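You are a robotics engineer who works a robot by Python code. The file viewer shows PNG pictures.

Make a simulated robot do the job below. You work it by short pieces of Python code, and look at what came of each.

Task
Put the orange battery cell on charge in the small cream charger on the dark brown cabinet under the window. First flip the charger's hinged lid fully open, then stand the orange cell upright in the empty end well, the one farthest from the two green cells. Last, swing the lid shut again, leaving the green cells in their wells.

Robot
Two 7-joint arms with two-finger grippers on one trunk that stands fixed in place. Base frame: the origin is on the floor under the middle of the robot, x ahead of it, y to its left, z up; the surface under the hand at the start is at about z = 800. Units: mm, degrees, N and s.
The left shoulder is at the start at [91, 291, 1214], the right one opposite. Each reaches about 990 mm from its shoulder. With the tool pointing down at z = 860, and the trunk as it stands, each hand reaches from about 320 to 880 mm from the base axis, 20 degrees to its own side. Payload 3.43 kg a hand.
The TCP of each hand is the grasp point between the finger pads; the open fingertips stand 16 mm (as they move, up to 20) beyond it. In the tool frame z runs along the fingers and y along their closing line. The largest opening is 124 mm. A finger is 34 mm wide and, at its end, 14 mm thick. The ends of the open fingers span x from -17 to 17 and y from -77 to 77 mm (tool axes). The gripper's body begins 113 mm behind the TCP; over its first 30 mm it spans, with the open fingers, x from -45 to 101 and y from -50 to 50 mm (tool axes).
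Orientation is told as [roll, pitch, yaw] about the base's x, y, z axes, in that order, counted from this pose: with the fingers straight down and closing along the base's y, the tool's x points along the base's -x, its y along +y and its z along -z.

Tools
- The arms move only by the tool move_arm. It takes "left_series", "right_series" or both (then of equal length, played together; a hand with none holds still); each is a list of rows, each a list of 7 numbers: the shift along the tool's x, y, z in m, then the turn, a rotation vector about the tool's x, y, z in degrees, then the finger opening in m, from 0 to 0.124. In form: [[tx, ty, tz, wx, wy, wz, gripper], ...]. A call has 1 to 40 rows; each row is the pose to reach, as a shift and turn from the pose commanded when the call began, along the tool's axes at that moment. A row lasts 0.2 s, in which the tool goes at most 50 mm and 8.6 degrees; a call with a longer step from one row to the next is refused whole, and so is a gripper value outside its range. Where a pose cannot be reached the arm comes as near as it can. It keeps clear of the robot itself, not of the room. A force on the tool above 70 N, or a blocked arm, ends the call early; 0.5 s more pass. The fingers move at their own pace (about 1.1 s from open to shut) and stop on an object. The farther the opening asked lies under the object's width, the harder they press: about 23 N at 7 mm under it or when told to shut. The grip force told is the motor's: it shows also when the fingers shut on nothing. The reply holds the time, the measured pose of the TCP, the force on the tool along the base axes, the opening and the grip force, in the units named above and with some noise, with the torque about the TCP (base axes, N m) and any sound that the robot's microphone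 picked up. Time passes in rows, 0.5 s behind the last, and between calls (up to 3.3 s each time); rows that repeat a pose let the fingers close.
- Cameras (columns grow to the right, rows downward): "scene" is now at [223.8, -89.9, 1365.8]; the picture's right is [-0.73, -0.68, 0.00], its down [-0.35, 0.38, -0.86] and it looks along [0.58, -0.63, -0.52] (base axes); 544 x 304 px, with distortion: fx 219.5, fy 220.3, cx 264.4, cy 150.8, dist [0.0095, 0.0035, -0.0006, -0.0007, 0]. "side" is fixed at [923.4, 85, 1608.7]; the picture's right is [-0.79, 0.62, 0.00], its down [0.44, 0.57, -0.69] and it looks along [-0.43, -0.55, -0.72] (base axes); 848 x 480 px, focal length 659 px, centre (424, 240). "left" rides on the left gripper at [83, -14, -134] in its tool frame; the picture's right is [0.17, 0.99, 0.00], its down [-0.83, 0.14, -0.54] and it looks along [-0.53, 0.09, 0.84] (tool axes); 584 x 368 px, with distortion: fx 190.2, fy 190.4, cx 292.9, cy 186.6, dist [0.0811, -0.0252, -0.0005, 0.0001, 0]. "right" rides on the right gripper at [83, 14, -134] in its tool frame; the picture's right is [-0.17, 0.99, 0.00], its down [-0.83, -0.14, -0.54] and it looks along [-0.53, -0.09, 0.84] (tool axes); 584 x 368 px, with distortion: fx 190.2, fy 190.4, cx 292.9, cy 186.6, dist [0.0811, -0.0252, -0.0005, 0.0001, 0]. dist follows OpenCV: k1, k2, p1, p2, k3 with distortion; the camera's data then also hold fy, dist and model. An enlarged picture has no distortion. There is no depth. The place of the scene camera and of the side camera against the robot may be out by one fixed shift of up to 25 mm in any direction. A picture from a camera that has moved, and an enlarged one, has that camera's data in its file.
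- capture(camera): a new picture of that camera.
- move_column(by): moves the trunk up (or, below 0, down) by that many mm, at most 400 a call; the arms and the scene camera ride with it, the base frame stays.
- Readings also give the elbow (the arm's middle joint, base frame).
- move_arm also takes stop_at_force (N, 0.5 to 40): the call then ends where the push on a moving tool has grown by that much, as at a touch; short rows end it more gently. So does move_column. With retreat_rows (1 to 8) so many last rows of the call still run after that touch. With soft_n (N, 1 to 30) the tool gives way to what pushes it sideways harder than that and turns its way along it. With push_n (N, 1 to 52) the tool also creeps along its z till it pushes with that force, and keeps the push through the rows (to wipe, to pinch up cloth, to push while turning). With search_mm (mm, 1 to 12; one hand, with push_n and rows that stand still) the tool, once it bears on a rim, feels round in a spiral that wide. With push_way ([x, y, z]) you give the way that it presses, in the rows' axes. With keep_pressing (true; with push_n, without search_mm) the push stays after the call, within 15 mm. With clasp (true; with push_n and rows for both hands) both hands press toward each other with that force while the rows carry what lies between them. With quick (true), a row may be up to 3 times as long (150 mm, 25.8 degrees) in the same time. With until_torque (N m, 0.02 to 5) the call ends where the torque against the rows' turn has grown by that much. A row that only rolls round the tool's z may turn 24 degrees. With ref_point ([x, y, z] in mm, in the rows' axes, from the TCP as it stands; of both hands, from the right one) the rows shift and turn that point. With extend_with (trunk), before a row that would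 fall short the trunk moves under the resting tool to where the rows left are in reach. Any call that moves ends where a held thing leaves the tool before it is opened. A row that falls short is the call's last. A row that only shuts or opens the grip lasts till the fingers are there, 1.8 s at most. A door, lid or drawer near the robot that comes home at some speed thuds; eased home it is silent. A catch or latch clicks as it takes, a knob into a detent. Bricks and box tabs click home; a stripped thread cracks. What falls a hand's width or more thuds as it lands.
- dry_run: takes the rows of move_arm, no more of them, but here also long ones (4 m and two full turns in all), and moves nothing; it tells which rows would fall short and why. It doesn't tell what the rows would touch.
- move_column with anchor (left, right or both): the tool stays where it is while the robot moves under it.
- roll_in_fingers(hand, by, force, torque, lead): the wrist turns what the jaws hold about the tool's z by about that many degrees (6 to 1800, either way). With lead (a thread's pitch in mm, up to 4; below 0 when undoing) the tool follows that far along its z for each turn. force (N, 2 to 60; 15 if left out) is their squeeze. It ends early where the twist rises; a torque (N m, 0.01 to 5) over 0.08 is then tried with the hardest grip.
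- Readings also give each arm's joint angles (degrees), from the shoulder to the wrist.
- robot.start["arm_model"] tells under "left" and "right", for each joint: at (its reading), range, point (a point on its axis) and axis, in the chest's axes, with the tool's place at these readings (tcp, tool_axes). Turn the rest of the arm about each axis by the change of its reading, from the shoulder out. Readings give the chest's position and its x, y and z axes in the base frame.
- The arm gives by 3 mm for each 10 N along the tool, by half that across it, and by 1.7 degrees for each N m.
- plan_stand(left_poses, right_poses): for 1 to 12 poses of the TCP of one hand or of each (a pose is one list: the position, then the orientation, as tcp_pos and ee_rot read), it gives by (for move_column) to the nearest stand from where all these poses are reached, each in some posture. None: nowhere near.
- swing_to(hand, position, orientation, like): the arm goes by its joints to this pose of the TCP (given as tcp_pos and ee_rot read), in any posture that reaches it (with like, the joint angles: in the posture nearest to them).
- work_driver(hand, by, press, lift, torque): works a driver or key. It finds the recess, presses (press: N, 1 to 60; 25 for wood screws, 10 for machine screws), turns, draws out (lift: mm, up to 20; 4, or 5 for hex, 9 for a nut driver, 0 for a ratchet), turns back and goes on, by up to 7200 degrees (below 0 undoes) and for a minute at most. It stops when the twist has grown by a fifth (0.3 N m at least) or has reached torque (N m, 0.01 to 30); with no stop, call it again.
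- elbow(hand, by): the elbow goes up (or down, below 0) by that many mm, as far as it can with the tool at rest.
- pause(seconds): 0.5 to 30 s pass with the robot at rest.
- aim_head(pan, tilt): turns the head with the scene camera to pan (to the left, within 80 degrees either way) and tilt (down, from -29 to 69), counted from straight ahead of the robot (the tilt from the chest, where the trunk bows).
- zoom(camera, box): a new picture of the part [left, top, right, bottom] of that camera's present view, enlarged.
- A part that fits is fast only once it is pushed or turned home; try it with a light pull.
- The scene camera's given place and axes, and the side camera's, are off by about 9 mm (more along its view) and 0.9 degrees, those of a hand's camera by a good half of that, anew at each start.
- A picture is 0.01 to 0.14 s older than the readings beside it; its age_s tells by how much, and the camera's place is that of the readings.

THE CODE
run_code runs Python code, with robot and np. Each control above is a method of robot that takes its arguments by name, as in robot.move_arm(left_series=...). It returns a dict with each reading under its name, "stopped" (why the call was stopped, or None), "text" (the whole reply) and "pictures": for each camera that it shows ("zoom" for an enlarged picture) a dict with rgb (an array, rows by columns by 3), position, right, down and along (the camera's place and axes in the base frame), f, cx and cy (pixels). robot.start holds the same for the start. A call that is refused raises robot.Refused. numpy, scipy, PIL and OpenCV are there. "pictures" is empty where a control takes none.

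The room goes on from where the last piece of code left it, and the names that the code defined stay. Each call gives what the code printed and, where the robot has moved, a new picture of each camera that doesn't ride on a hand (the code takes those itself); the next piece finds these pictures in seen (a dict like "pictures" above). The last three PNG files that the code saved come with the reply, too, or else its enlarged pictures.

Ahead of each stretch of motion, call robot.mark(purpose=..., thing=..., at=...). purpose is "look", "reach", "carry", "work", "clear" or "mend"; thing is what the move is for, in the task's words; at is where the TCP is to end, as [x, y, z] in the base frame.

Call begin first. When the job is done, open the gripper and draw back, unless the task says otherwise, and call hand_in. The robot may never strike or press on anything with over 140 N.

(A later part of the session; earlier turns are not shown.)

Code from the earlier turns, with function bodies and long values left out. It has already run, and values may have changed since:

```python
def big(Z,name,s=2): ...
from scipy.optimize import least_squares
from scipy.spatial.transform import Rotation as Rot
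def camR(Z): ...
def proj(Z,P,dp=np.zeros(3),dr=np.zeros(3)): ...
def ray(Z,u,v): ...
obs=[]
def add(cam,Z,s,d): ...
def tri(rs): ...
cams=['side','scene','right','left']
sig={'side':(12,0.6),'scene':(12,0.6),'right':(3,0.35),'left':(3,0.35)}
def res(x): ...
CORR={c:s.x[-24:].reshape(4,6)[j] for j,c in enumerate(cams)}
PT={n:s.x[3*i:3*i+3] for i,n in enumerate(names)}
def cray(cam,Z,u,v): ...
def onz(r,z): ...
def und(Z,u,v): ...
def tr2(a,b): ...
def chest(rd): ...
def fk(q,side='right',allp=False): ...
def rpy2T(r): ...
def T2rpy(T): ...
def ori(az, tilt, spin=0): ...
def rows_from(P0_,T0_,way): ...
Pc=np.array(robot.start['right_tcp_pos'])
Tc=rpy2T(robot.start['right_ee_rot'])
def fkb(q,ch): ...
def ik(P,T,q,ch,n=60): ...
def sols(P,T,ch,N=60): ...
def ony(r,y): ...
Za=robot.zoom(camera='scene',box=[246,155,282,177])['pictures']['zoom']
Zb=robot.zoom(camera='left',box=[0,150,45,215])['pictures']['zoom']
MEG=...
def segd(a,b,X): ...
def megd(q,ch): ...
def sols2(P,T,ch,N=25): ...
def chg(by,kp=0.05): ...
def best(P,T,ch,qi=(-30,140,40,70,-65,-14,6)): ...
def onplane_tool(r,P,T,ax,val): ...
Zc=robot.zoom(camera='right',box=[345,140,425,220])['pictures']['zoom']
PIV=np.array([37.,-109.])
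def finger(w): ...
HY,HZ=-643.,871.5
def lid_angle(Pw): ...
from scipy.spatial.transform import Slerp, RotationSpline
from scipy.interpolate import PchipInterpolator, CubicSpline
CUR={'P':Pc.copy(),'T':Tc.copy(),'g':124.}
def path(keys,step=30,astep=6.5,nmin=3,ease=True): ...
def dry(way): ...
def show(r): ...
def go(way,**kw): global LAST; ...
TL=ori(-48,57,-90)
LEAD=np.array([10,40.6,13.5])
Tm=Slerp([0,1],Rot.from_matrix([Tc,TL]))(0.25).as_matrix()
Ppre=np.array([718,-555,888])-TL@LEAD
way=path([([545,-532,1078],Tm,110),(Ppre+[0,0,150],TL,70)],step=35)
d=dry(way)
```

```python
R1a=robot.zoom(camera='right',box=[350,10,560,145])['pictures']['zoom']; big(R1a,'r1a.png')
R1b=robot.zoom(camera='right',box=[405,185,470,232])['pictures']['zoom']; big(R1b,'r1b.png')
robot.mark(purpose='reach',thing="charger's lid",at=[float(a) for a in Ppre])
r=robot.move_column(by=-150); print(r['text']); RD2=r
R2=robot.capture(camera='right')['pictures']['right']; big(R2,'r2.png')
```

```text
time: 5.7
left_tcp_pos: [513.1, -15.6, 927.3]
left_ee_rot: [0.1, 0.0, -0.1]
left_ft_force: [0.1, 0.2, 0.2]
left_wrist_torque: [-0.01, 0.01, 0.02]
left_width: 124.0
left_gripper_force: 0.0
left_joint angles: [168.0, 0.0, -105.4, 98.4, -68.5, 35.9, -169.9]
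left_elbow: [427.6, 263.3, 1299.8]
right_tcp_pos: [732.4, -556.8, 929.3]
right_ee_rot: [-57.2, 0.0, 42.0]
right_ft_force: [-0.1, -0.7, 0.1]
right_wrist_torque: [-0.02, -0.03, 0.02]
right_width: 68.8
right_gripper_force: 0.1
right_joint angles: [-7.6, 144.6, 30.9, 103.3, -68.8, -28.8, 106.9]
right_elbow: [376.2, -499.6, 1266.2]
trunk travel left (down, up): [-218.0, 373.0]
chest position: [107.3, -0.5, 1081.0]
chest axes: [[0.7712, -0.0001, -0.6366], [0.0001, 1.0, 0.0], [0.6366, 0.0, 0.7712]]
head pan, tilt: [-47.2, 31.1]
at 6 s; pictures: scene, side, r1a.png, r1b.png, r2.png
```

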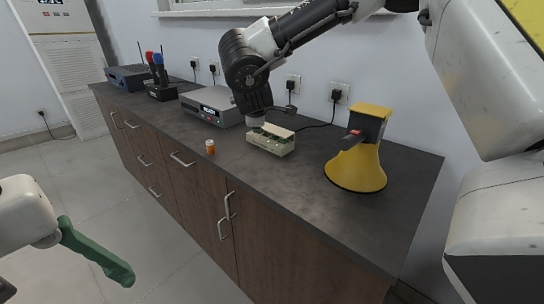

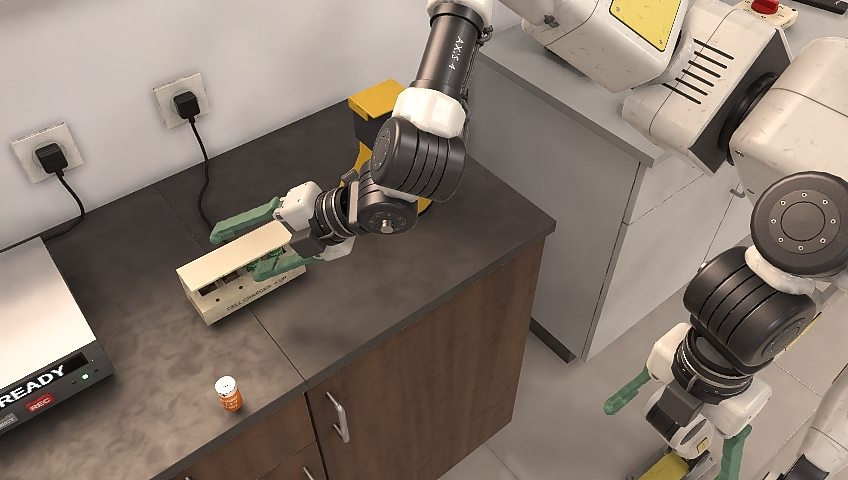

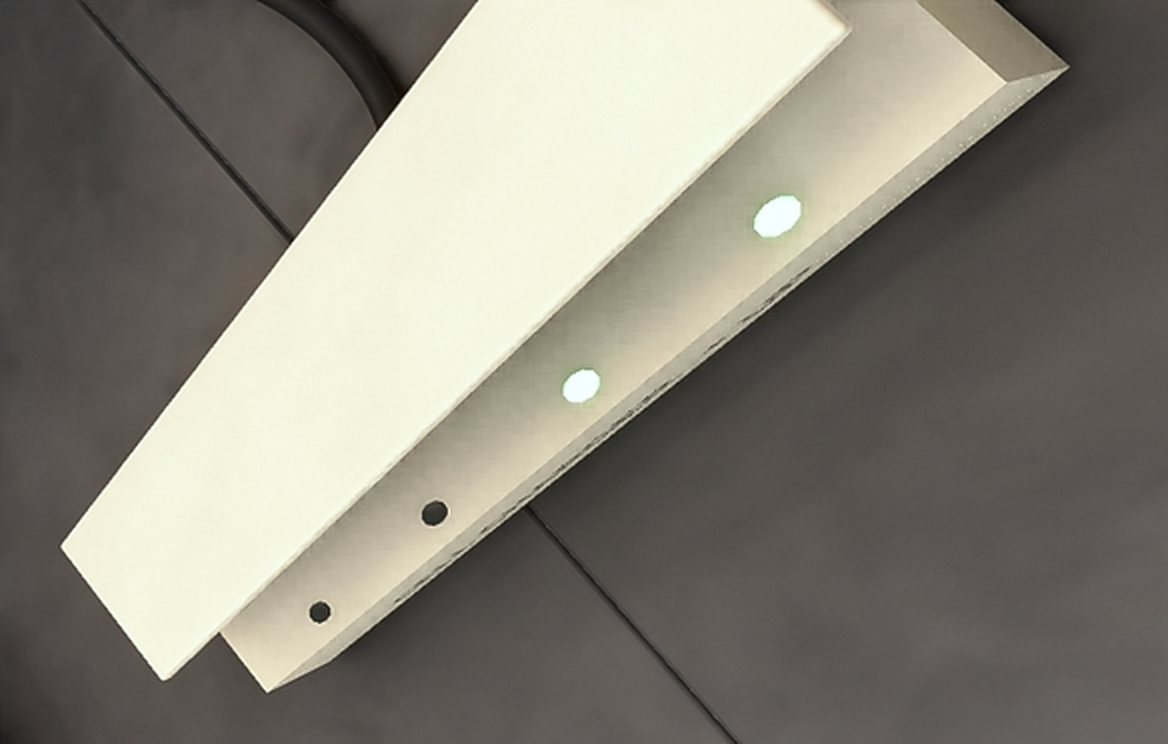

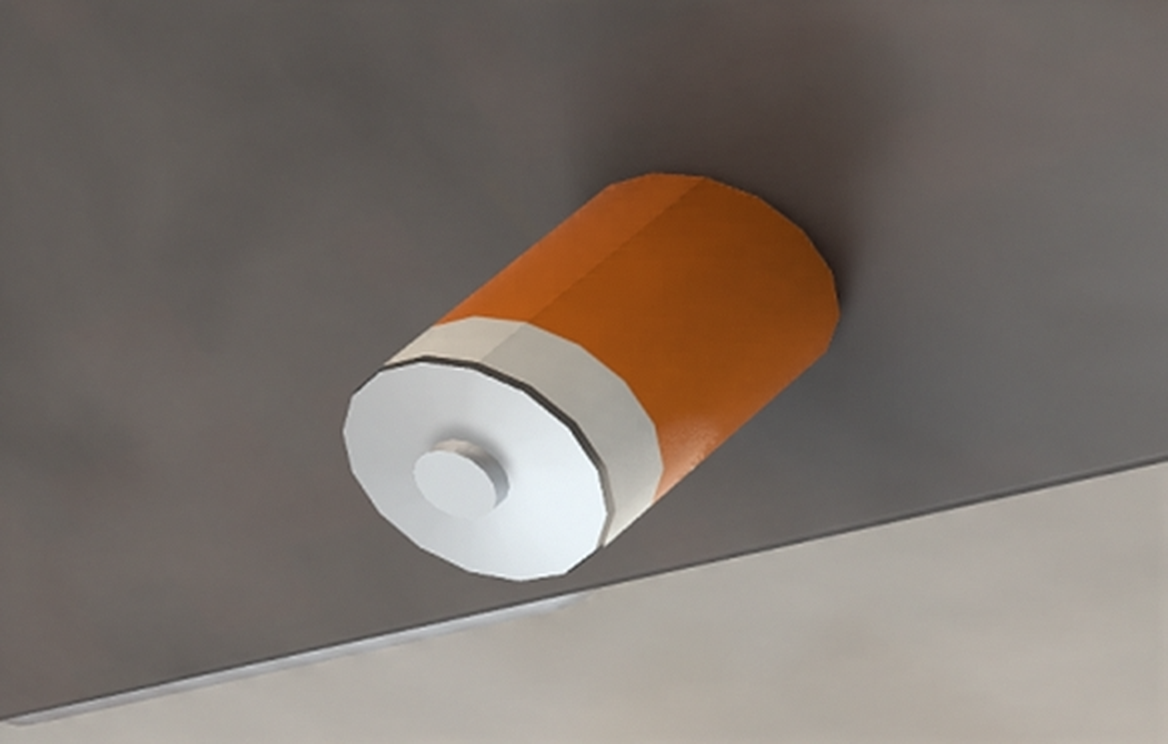

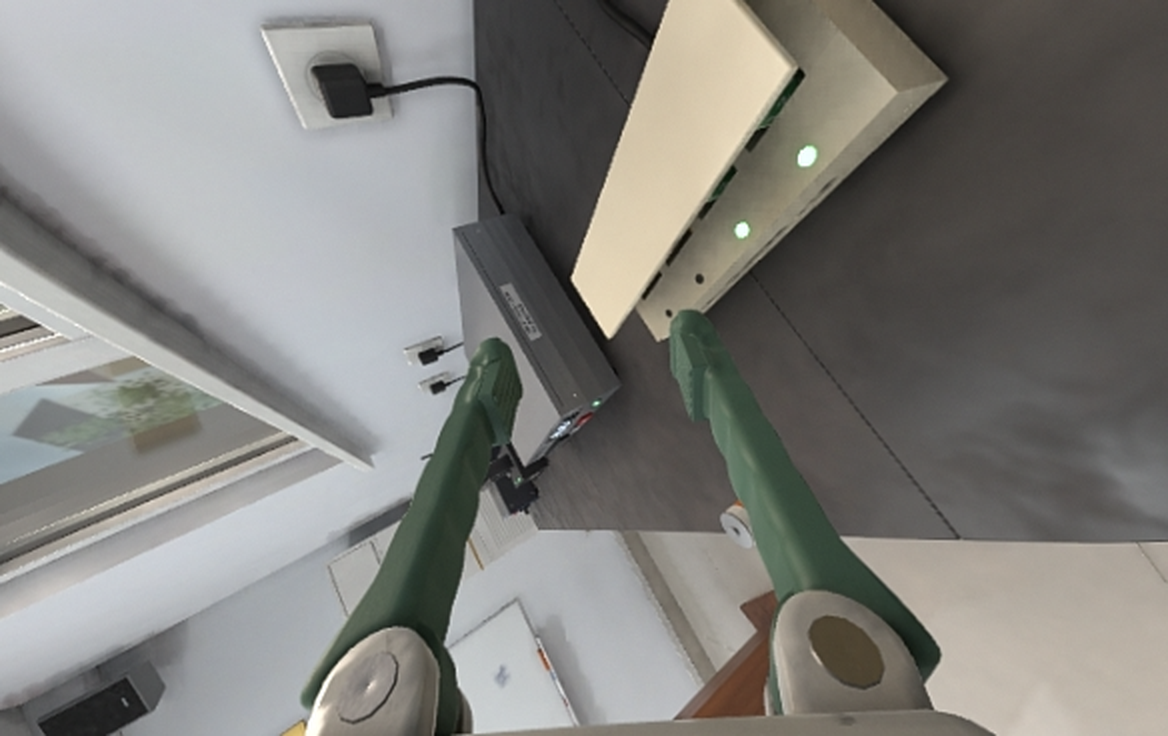

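```python
CUR['P']=CUR['P']+[0,0,-150]
R2a=robot.zoom(camera='right',box=[275,20,490,180])['pictures']['zoom']; big(R2a,'r2a.png')
R2b=robot.zoom(camera='right',box=[215,145,395,280])['pictures']['zoom']; big(R2b,'r2b.png')
S2=robot.zoom(camera='side',box=[190,200,320,310])['pictures']['zoom']; big(S2,'s2.png',2)
```

```text
at 6 s; pictures: r2a.png, r2b.png, s2.png
```

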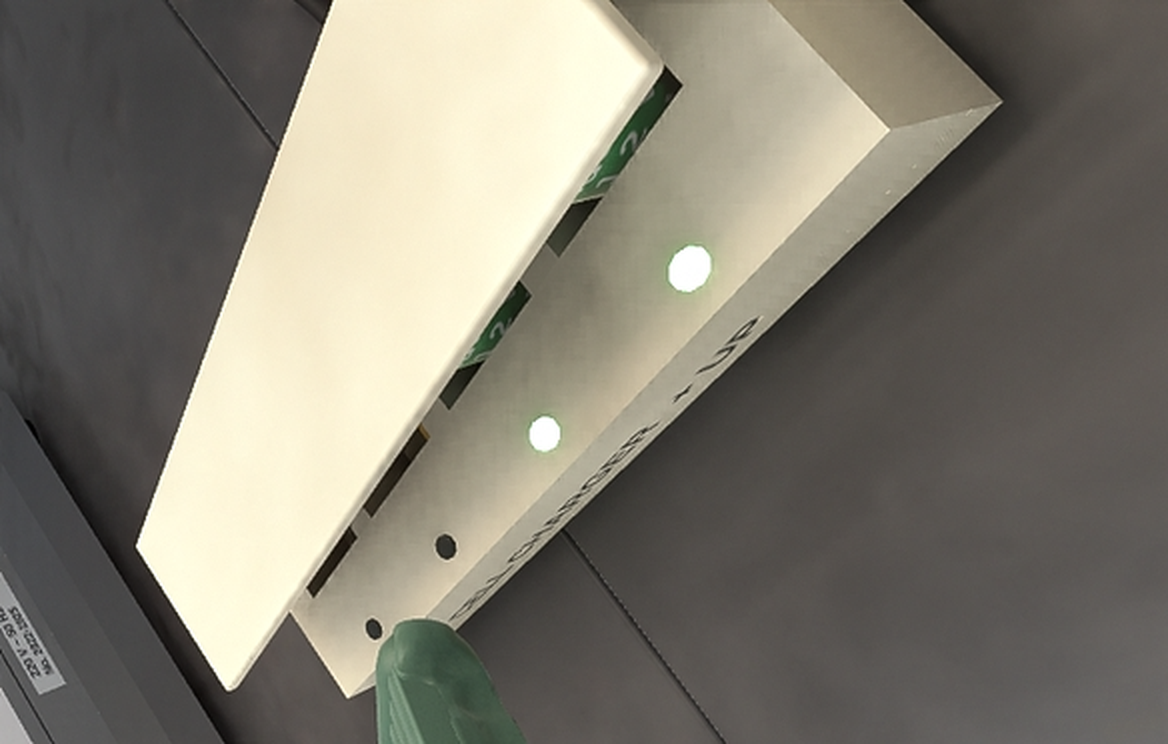

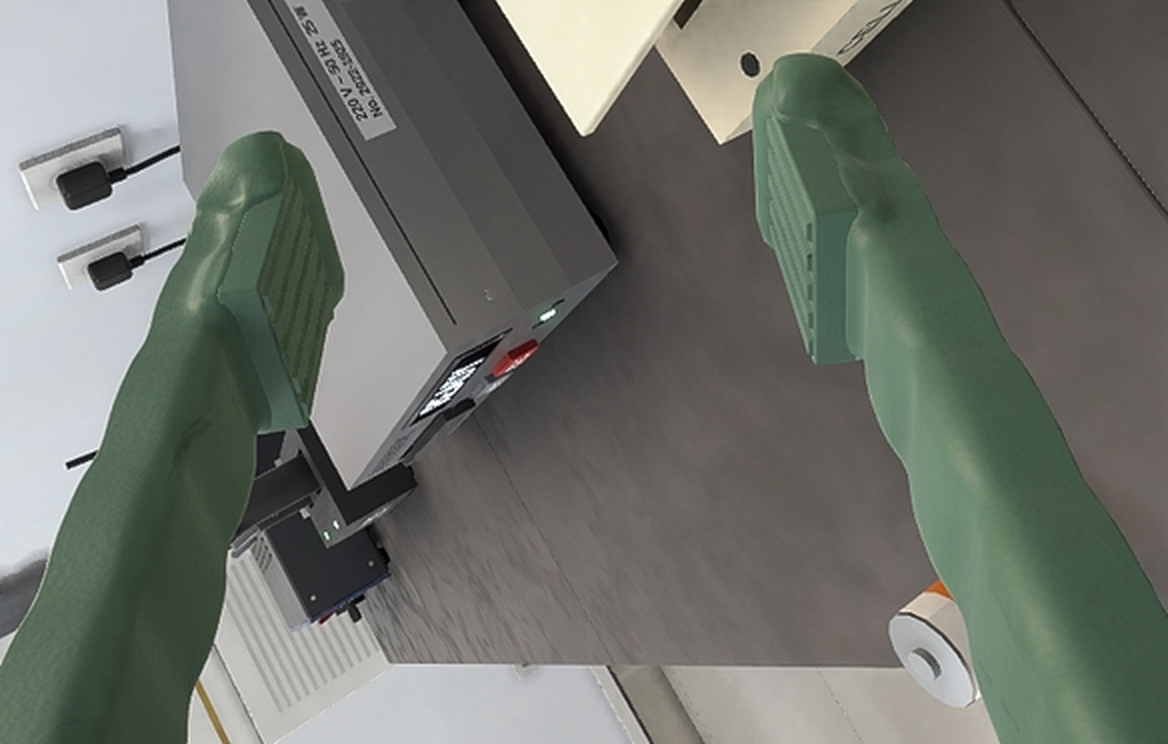

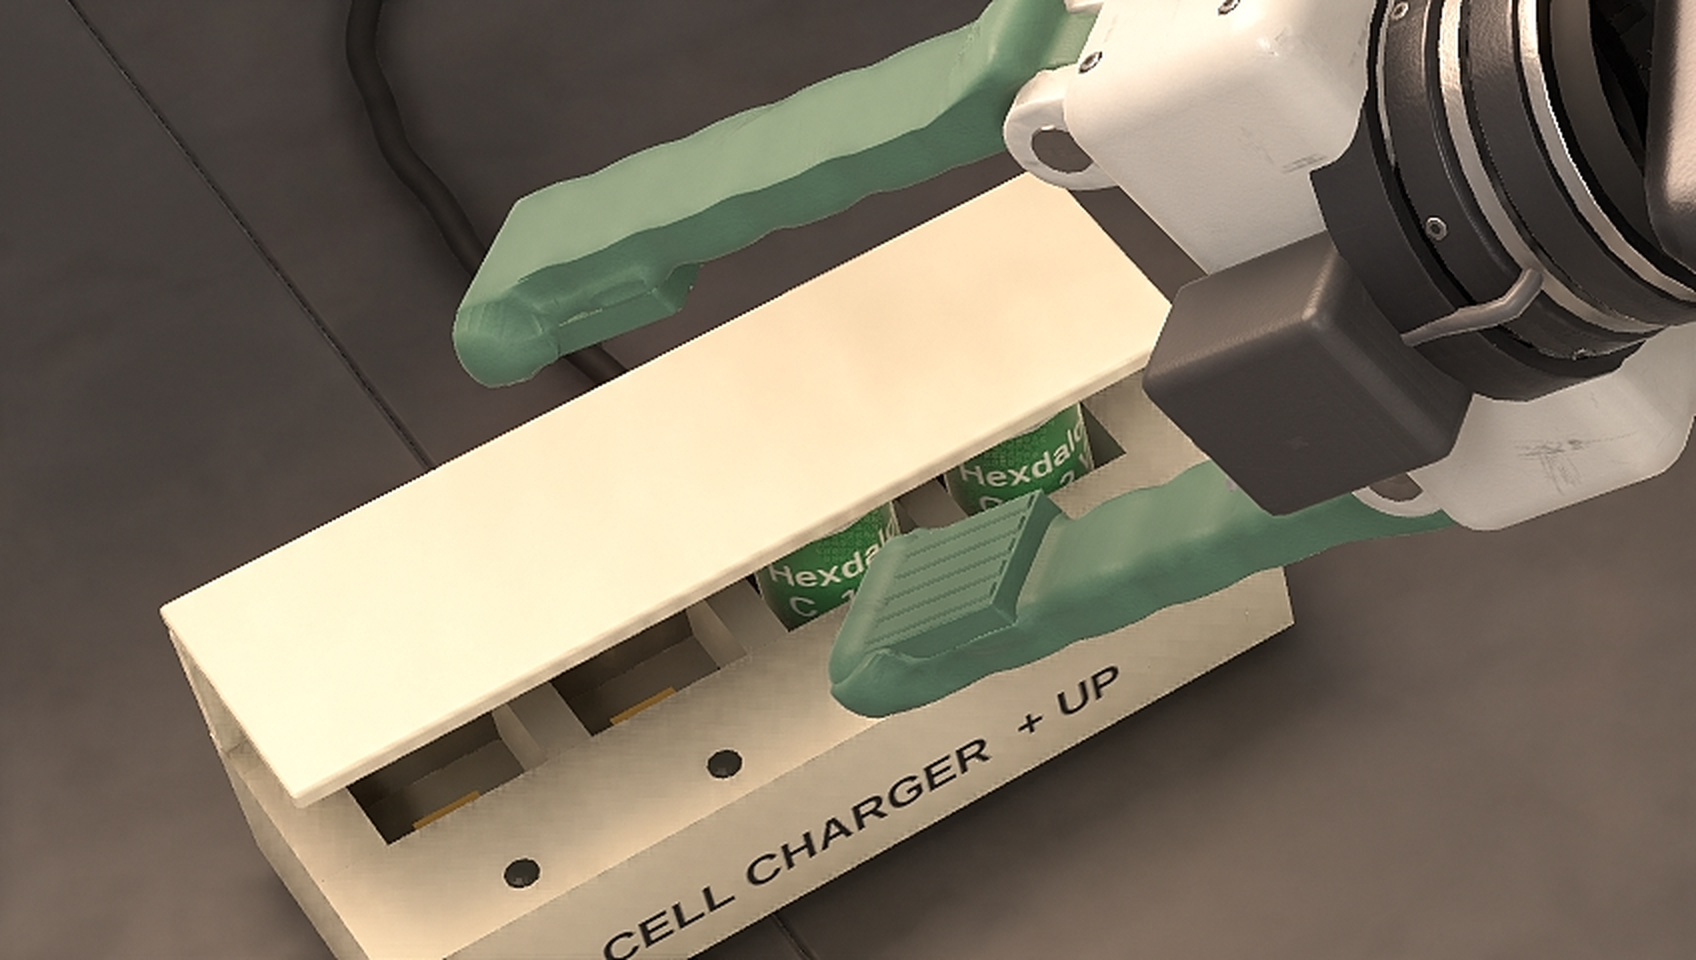

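```python
add('right',R1a,2,dict(lAK=(61,546),lAF=(164,681),tAF=(268,692),tBF=(1005,83),bBF=(1069,68),L4=(777.5,216),L3=(581.5,385.5),L2=(434.5,513),L1=(320,612)))
add('right',R1b,2,dict(nub=(455,483)))
add('right',R2a,2,dict(lAK=(136,546),lAF=(228,691),tAF=(348,698),tBF=(890,129),bBF=(1002,102),L4=(689.5,268.5),L3=(545,433.5),L2=(446,546.5),L1=(374,629),w4BF=(682,85),w1AF=(313,598),w1BF=(356,536)))
add('right',R2b,2,dict(nub=(921,666),tAF=(723,145),lAF=(585,136)))
add('side',S2,2,dict(L1=(522,872),L2=(724.5,763.5),w1AF=(388,845),w1BF=(527,771),w4BF=(1127,452),lAK=(160,609),bBF=(1294,622)))
add('left',Zb,2,dict(w1AF=(478,570),w1BF=(391,447),tAF=(668,639),bAF=(828,549),L1=(547,523),L2=(435.5,358.5)))
add('scene',Za,2,dict(w1AF=(89,182),w1BF=(229,257),L1=(60,275),L2=(244,377)))
tobs=[]
def pose(rd): return np.array(rd['right_tcp_pos']),rpy2T(rd['right_ee_rot'])
def addt(cam,Z,s,rd,grp,d):
    for (sx,sy),(u,v) in d.items(): tobs.append((cam,Z,grp,np.array([sx,sy,1]),pose(rd),np.array([u/s,v/s])))
addt('right',R2b,2,RD2,'p69',{(1,1):(816,213),(-1,1):(814,363),(1,-1):(257,289),(-1,-1):(303,428)})
addt('side',S2,2,RD2,'p69',{(-1,1):(994,610),(1,1):(1043,491),(-1,-1):(673,314)})
addt('right',Zc,2,robot.start,'p124',{(1,1):(517,378),(-1,1):(497,640)})
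def bundle(verbose=True):
    global PT,CORR,PADS,SHOT
    names=sorted(set(o[2] for o in obs)); grps=sorted(set(o[2] for o in tobs))
    shots=sorted(set(tuple(o[1]['position']) for o in obs if o[0]=='right'))
    def un(x):
        i=3*len(names); P=dict(zip(names,x[:i].reshape(-1,3))); c=dict(zip(cams,x[i:i+24].reshape(4,6))); i+=24
        G=dict(zip(grps,x[i:i+3*len(grps)].reshape(-1,3))); i+=3*len(grps); S=dict(zip(shots,x[i:].reshape(-1,6))); return P,c,G,S
    def res(x):
        P,c,G,S=un(x); r=[]
        for cam,Z,k,uv in obs:
            cc=c[cam]+(S[tuple(Z['position'])] if cam=='right' else 0); r+=list((proj(Z,P[k],cc[:3],cc[3:])-uv)/0.8)
        for cam,Z,g,sg,(p,T),uv in tobs: r+=list((proj(Z,p+T@(G[g]*sg),c[cam][:3],c[cam][3:])-uv)/1.2)
        for cam in cams: r+=list(c[cam][:3]/sig[cam][0])+list(c[cam][3:]/sig[cam][1])
        for k in shots: r+=list(S[k][:3]/0.3)+list(S[k][3:]/0.06)
        return np.array(r)
    x0=np.concatenate([PT[n] if n in PT else tri([cray(o[0],o[1],*o[3]) for o in obs if o[2]==n]) for n in names]+[CORR[c] for c in cams]+[[12,35,-25]]*len(grps)+[np.zeros(6*len(shots))])
    s=least_squares(res,x0,loss='soft_l1'); PT,CORR,PADS,SHOT=un(s.x); sd=un(np.sqrt(np.diag(np.linalg.inv(s.jac.T@s.jac))))
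    if verbose:
        for n in names: print(n,PT[n].round(1),sd[0][n].round(1))
        for c in cams: print(c,CORR[c].round(2))
        print({k:v.round(1) for k,v in PADS.items()},'rms',np.sqrt(np.mean(s.fun**2)),'max',np.abs(s.fun).max()); print([v.round(2) for v in SHOT.values()])
bundle()
```

```text
L1 [ 784.3 -582.2  836.4] [1.  0.8 1.1]
L2 [ 746.4 -582.2  836.4] [0.9 0.8 1.1]
L3 [ 708.4 -582.1  836.5] [0.9 0.8 1.1]
L4 [ 670.5 -582.1  836.6] [0.8 0.8 1.1]
bAF [ 811.9 -573.9  805.1] [1.1 1.  1.2]
bBF [ 642.5 -573.9  805.3] [0.9 0.9 1.3]
bBK [ 642.5 -644.   804.9] [1.3 1.3 1.8]
lAF [ 811.9 -591.3  869. ] [1.  0.9 1. ]
lAK [ 811.9 -643.7  869. ] [1.1 1.  1.1]
lBF [ 642.8 -591.4  868.8] [0.8 0.8 1.1]
lBK [ 642.5 -643.5  868.8] [0.9 1.  1.2]
nub [ 842.5 -437.4  850.7] [1.  0.6 1. ]
tAF [ 811.9 -574.   836.2] [1.1 0.8 1.1]
tBF [ 642.6 -574.1  835.9] [0.8 0.8 1.2]
tBK [ 643.4 -644.6  835. ] [1.3 1.2 1.7]
w1AF [ 799.3 -602.3  835.9] [1.  0.9 1.1]
w1BF [ 772.5 -605.1  833.3] [1.  1.  1.2]
w4BF [ 655.6 -602.1  836.3] [0.8 0.9 1.3]
side [-4.94  0.96 10.39  0.55 -0.38 -0.46]
scene [-6.1   8.27  9.22  0.3  -0.1  -0.62]
right [-4.43 -1.82 -1.52 -0.19 -0.6   0.26]
left [ 0.57 -1.4  -1.5  -0.19 -0.58 -0.15]
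{'p124': array([ 12.4,  56.6, -22.4]), 'p69': array([ 12.4,  36.3, -22.9])} rms 0.5850732422807429 max 4.32888894301982
[array([-0.03, -0.01,  0.03,  0.  ,  0.  , -0.02]), array([-0.14,  0.08,  0.31,  0.  ,  0.04, -0.01]), array([ 0.03, -0.06, -0.23, -0.01, -0.05,  0.05])]
at 6 s; pictures: none, as the robot has not moved
```

```python
for o in obs:
    if o[2]=='w1BF': print(o[0],onz(cray(o[0],o[1],*o[3]),836.2).round(1))
HY,HZ=-642.,867.5
def tipP(tip,T=None): 
    T=TL if T is None else T
    return np.array(tip,float)-T@LEAD
def arc(a,rho,x=745): return [x,HY+rho*np.cos(np.radians(a)),HZ+rho*np.sin(np.radians(a))]
way=path([(tipP([734,-577,857]),TL,70),(tipP([745,-597,849]),TL,70)],step=14)
arcway=[(tipP(arc(a,np.interp(a,[-20,0,30,80],[48.5,47.5,47,42]))),TL,70) for a in np.arange(-18,85,6)]
d=dry(way+arcway); print(len(way),len(arcway),d)
if 'every row' in d:
    robot.mark(purpose='reach',thing="charger's lid",at=[float(a) for a in way[-1][0]])
    RD3=go(way)
    R3a=robot.zoom(camera='right',box=[240,60,480,240])['pictures']['zoom']; big(R3a,'r3a.png')
    C3=robot.zoom(camera='scene',box=[235,110,305,165])['pictures']['zoom']; big(C3,'c3.png')
    S3=robot.zoom(camera='side',box=[160,200,320,340])['pictures']['zoom']; big(S3,'s3.png',1)
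```

```text
right [ 768.9 -602.6  836.2]
side [ 773.5 -602.   836.2]
left [ 769.5 -601.6  836.2]
scene [ 769.4 -602.2  836.2]
7 18 every row is in reach
stopped None
time 7.5
right_tcp_pos [760.3, -598.7, 889.7]
right_ee_rot [-57.2, 0.0, 42.0]
right_ft_force [0.3, 0.9, 0.5]
right_wrist_torque [-0.02, 0.02, -0.01]
right_width 68.8
right_gripper_force 0.0
right_joint angles [-17.5, 136.5, 39.7, 94.2, -66.0, -35.7, 94.0]
right_elbow [382.6, -540.6, 1203.2]
chest position [107.8, -0.6, 1080.5]
right joints allow a turn about the tool's z of [90.0, -270.0]
aim [ 759.7 -598.3  890.4] [-57.  -0.  42.]
at 8 s; pictures: scene, side, r3a.png, c3.png, s3.png
```

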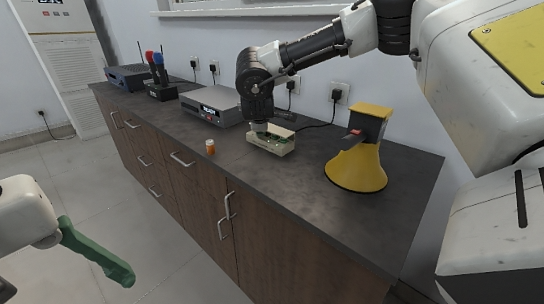

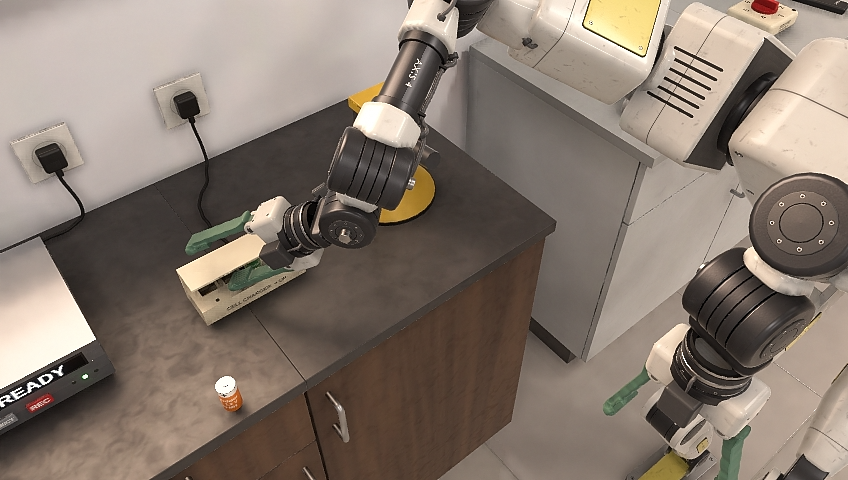

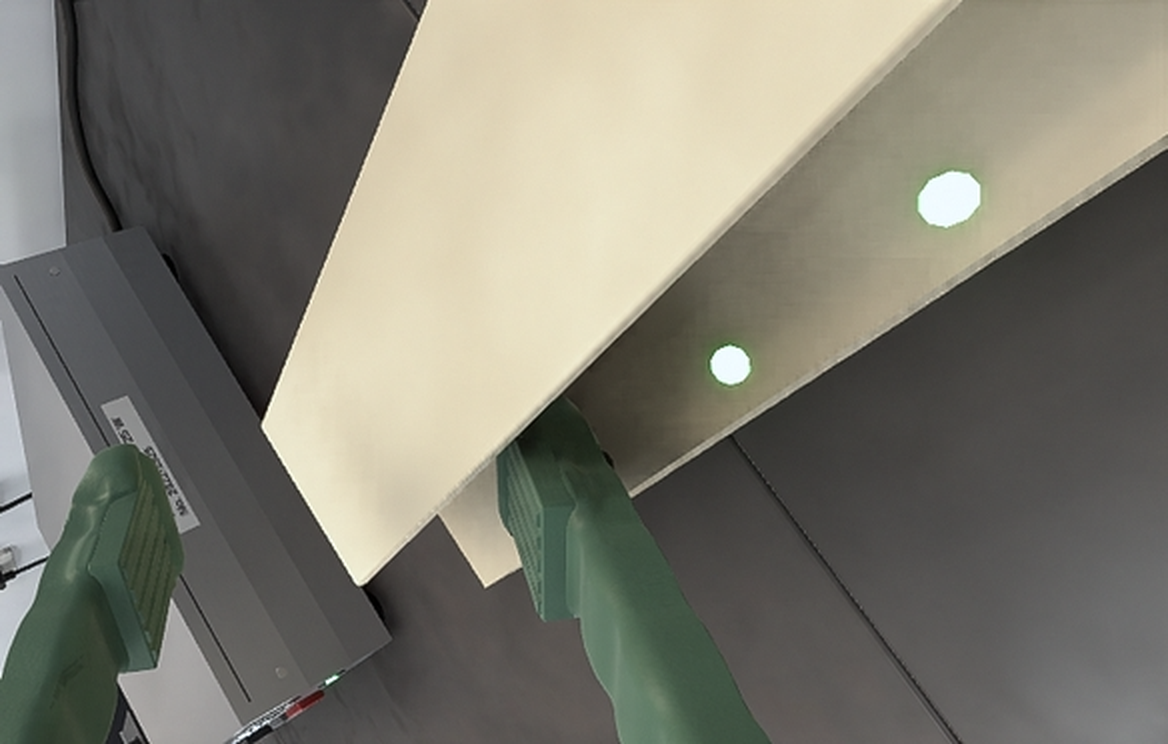

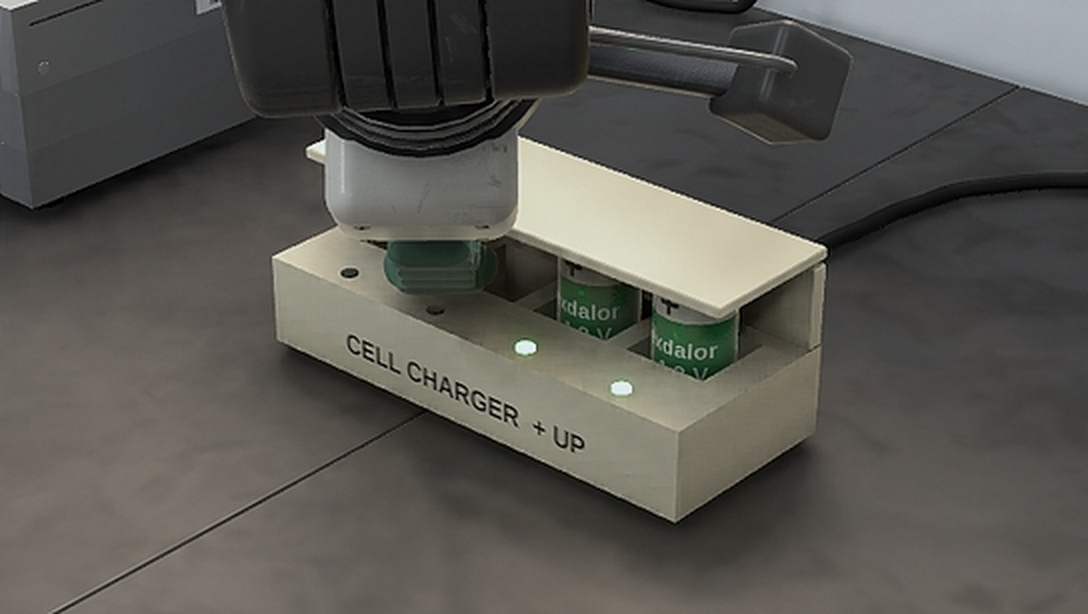

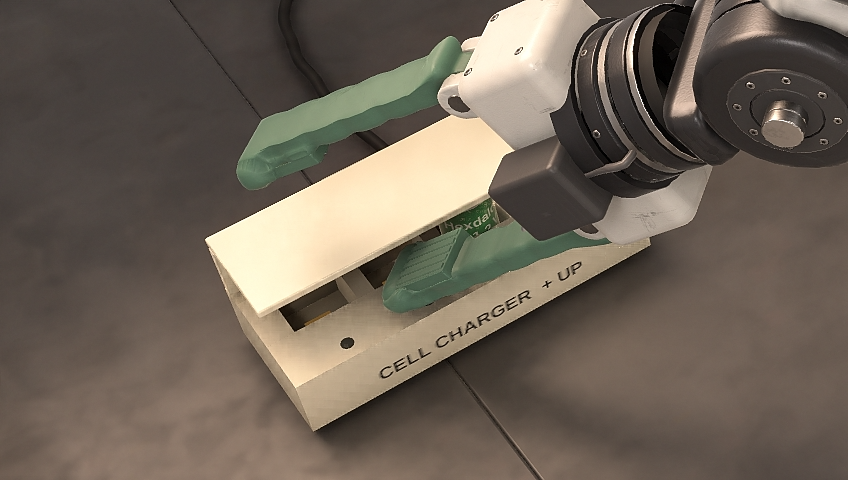

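```python
obs[:]=[o for o in obs if not(o[2]=='w1BF' and o[0]=='side')]
arcway=[(tipP([745,-597,z]),TL,70) for z in (853.5,858,863)]+[(tipP(arc(a,np.interp(a,[0,30,80],[45,45,42]))),TL,70) for a in np.arange(0,85,6)]
robot.mark(purpose='work',thing="charger's lid",at=[float(a) for a in arcway[-1][0]])
RD4=go(arcway,stop_at_force=6)
R4a=robot.zoom(camera='right',box=[240,40,540,240])['pictures']['zoom']; big(R4a,'r4a.png')
C4=robot.zoom(camera='scene',box=[235,105,305,160])['pictures']['zoom']; big(C4,'c4.png')
S4=robot.zoom(camera='side',box=[160,200,320,340])['pictures']['zoom']; big(S4,'s4.png',1)
```

```text
stopped None
time 11.7
right_tcp_pos [760.2, -638.6, 949.5]
right_ee_rot [-57.2, 0.1, 42.0]
right_ft_force [-1.0, -0.5, -0.1]
right_wrist_torque [0.05, -0.01, 0.03]
right_width 68.8
right_gripper_force 0.1
right_joint angles [-10.2, 132.6, 38.9, 91.2, -64.7, -31.4, 84.0]
right_elbow [351.4, -561.9, 1224.8]
chest position [104.7, -0.0, 1080.0]
right joints allow a turn about the tool's z of [90.0, -260.0]
aim [ 759.7 -638.9  950.7] [-57.  -0.  42.]
at 12 s; pictures: scene, side, r4a.png, c4.png, s4.png
```

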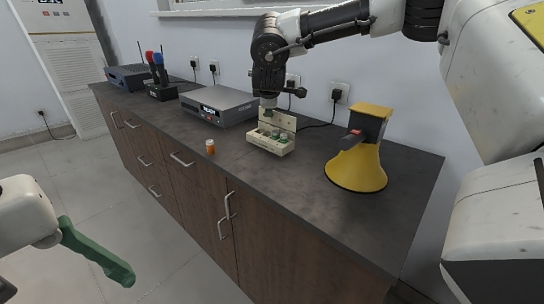

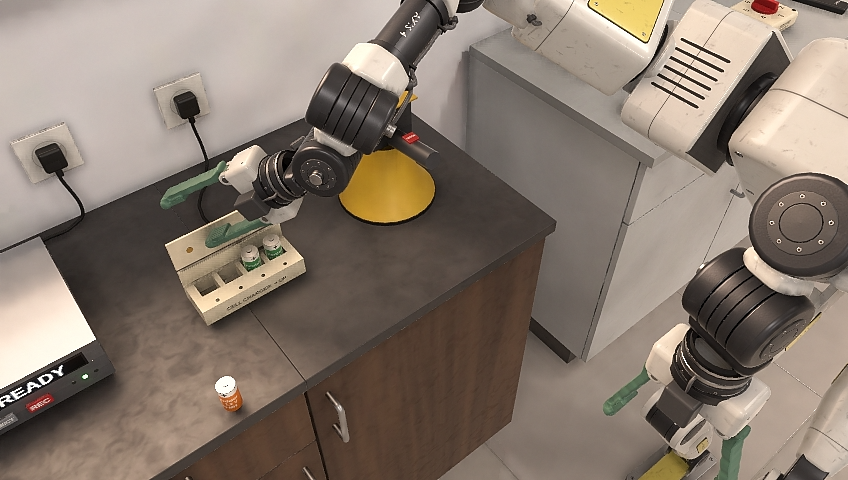

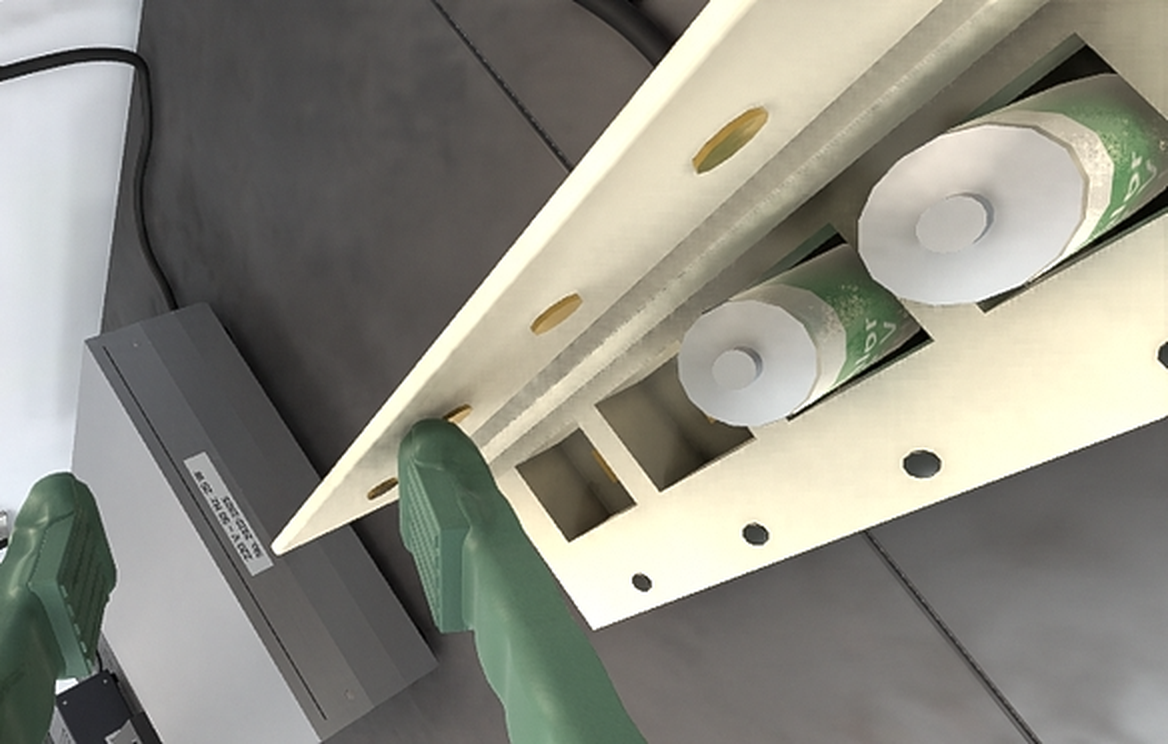

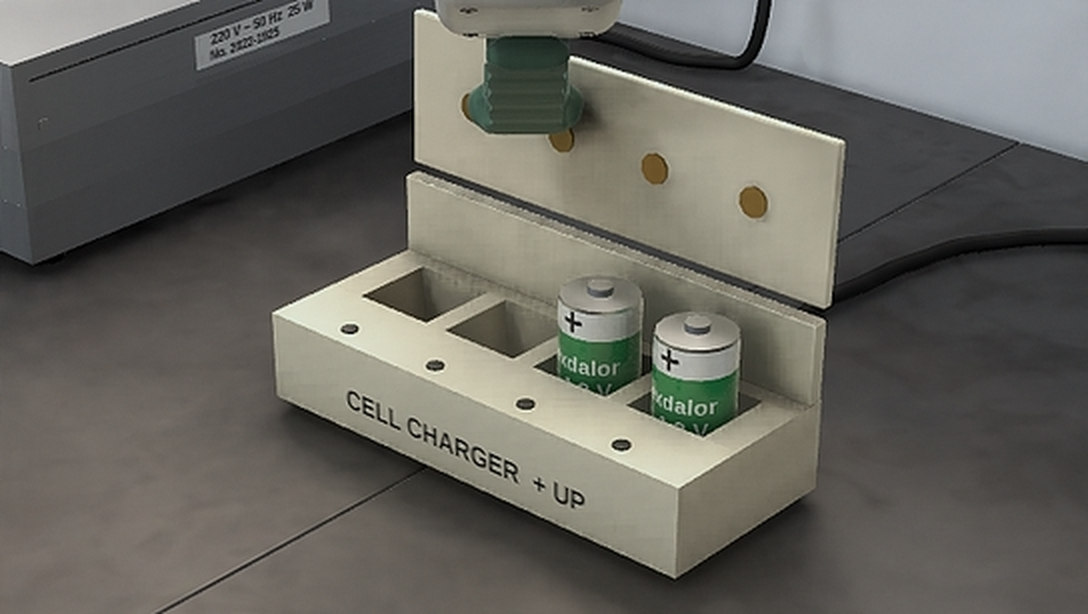

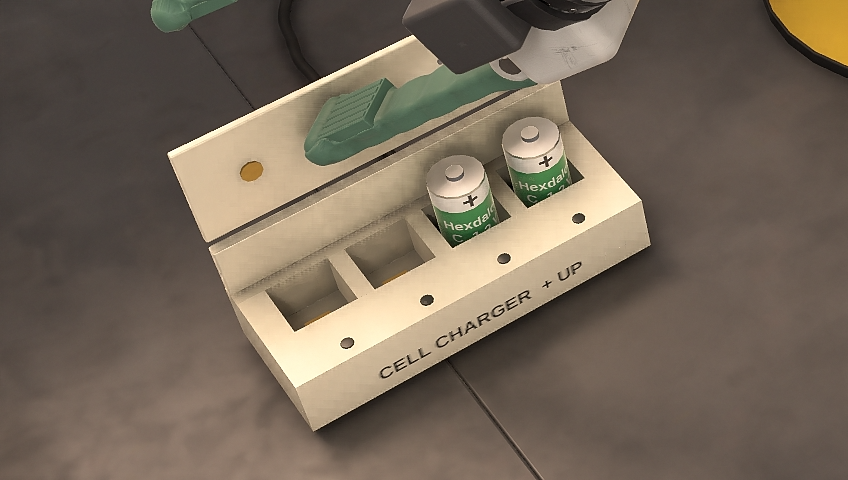

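```python
add('right',R3a,2,dict(L4=(949.5,198.5),L3=(730.5,364.5),lAK=(262,426),lAF=(359,585),tAF=(486,588)))
add('right',R4a,2,dict(L3=(922,464),L2=(756,534),L1=(642,582),tAF=(595,630),w1AF=(570,542),w1BF=(637,504),w1BK=(579,426),w1AK=(515,467),g3=(733,368),g4=(951,224),o1AT=(280,555)))
add('scene',C4,2,dict(L1=(349.5,329),L2=(435,365.5),L3=(525.5,404),L4=(621.5,444.5),tAF=(272,313),bAF=(277,397),tBF=(678,488),bBF=(675,578),bBK=(815,490),w1AF=(362,296),w1BF=(428,322),w1AK=(421,268),g3=(601,284),g4=(698,320),o1AT=(414,11),o1AB=(415,160),o1BB=(828,308)))
add('side',S4,1,dict(w1AF=(294,332),w1BF=(358,298),w1AK=(266,291),w1BK=(328,258),g3=(454,170),g4=(529.5,131.5),o1AT=(169,157),o1AB=(208,243),L1=(347.5,343),L4=(578.5,218)))
bundle()
def onx(r,x): p,d=r; return p+d*(x-p[0])/d[0]
v=PT['o1AT']-PT['o1AB']; print('angle',np.degrees(np.arctan2(v[2],v[1])))
print('back wall',onx(cray('scene',C4,407/2,176/2),812),onx(cray('scene',C4,816/2,323/2),642.6),onx(cray('scene',C4,810/2,405/2),642.6))
```

```text
L1 [ 784.8 -582.8  836.2] [0.8 0.7 0.8]
L2 [ 746.9 -582.8  836.2] [0.8 0.7 0.8]
L3 [ 708.9 -582.8  836.3] [0.7 0.7 0.8]
L4 [ 670.9 -582.7  836.2] [0.7 0.7 0.9]
bAF [ 812.5 -574.7  804.8] [0.9 0.8 0.9]
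bBF [ 643.  -574.6  804.8] [0.8 0.8 1. ]
bBK [ 643.1 -645.   804. ] [1.  1.1 1.2]
g3 [ 708.8 -617.9  864.1] [0.7 0.8 0.9]
g4 [ 670.8 -617.5  864.2] [0.7 0.8 0.9]
lAF [ 812.4 -592.   868.8] [0.9 0.7 0.8]
lAK [ 812.4 -644.5  869. ] [0.9 0.8 0.8]
lBF [ 643.1 -592.   868.5] [0.7 0.7 0.9]
lBK [ 642.8 -644.3  868.6] [0.8 0.8 1. ]
nub [ 843.1 -437.8  850.4] [0.8 0.6 0.8]
o1AB [ 812.2 -642.8  867.7] [0.9 1.  1. ]
o1AT [ 812.9 -644.9  919.9] [0.9 0.8 0.8]
o1BB [   4.6  314.6 1439.1] [9.33563279e+07 1.40320015e+08 8.36238662e+07]
tAF [ 812.5 -574.7  836. ] [0.9 0.7 0.8]
tBF [ 643.  -574.7  835.6] [0.7 0.7 0.9]
tBK [ 643.8 -645.4  834.6] [1.2 1.1 1.4]
w1AF [ 799.8 -603.1  835.7] [0.9 0.7 0.8]
w1AK [ 799.5 -632.2  835.7] [0.9 0.9 0.9]
w1BF [ 770.2 -603.1  835.8] [0.8 0.8 0.8]
w1BK [ 769.8 -630.9  837. ] [0.9 0.9 1. ]
w4BF [ 656.  -602.8  835.9] [0.8 0.8 1. ]
side [-3.36  2.22  9.74  0.5  -0.27 -0.55]
scene [-6.12  9.47  8.62  0.21 -0.11 -0.65]
right [-4.15 -2.36 -1.72 -0.1  -0.49  0.31]
left [ 2.06 -0.86 -0.53 -0.21 -0.44 -0.17]
{'p124': array([ 12.5,  56.9, -21.7]), 'p69': array([ 12.5,  36.4, -22.3])} rms 0.5125410820699421 max 2.702368576156148
[array([-0.04, -0.02,  0.03, -0.  ,  0.01, -0.03]), array([-0.19,  0.01,  0.81, -0.01,  0.05, -0.01]), array([ 0.01, -0.06, -0.2 , -0.01, -0.03,  0.04]), array([ 0.73,  0.49, -0.22,  0.06, -0.05, -0.  ]), array([-0.18, -0.21,  0.05, -0.02,  0.02,  0.02])]
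angle 92.30464684477428
back wall [ 812.         -638.81116948  863.54450225] [ 642.6        -638.51315587  864.87342228] [ 642.6        -638.35006893  837.02856663]
at 12 s; pictures: none, as the robot has not moved
```

```python
obs[:]=[o for o in obs if o[2]!='o1BB']
HY,HZ=-644.3,867.5
w2=[(tipP(arc(a,42.5)),TL,70) for a in np.arange(84,99.1,3)]
robot.mark(purpose='work',thing="charger's lid",at=[float(a) for a in w2[-1][0]])
RD5=go(w2,stop_at_force=2.5)
C5=robot.zoom(camera='scene',box=[235,105,305,160])['pictures']['zoom']; big(C5,'c5.png')
S5=robot.zoom(camera='side',box=[160,200,320,340])['pictures']['zoom']; big(S5,'s5.png',1)
R5a=robot.zoom(camera='right',box=[240,40,540,240])['pictures']['zoom']; big(R5a,'r5a.png')
```

```text
stopped None
time 13.2
right_tcp_pos [760.7, -651.7, 948.7]
right_ee_rot [-57.2, -0.1, 42.0]
right_ft_force [0.7, 0.8, 1.4]
right_wrist_torque [0.06, -0.02, -0.01]
right_width 68.8
right_gripper_force 0.1
right_joint angles [-9.8, 131.3, 38.2, 90.5, -63.2, -31.3, 81.8]
right_elbow [341.1, -564.5, 1222.8]
chest position [104.6, 0.1, 1080.0]
right joints allow a turn about the tool's z of [100.0, -260.0]
aim [ 759.7 -652.3  950.9] [-57.  -0.  42.]
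at 13 s; pictures: scene, side, c5.png, s5.png, r5a.png
```

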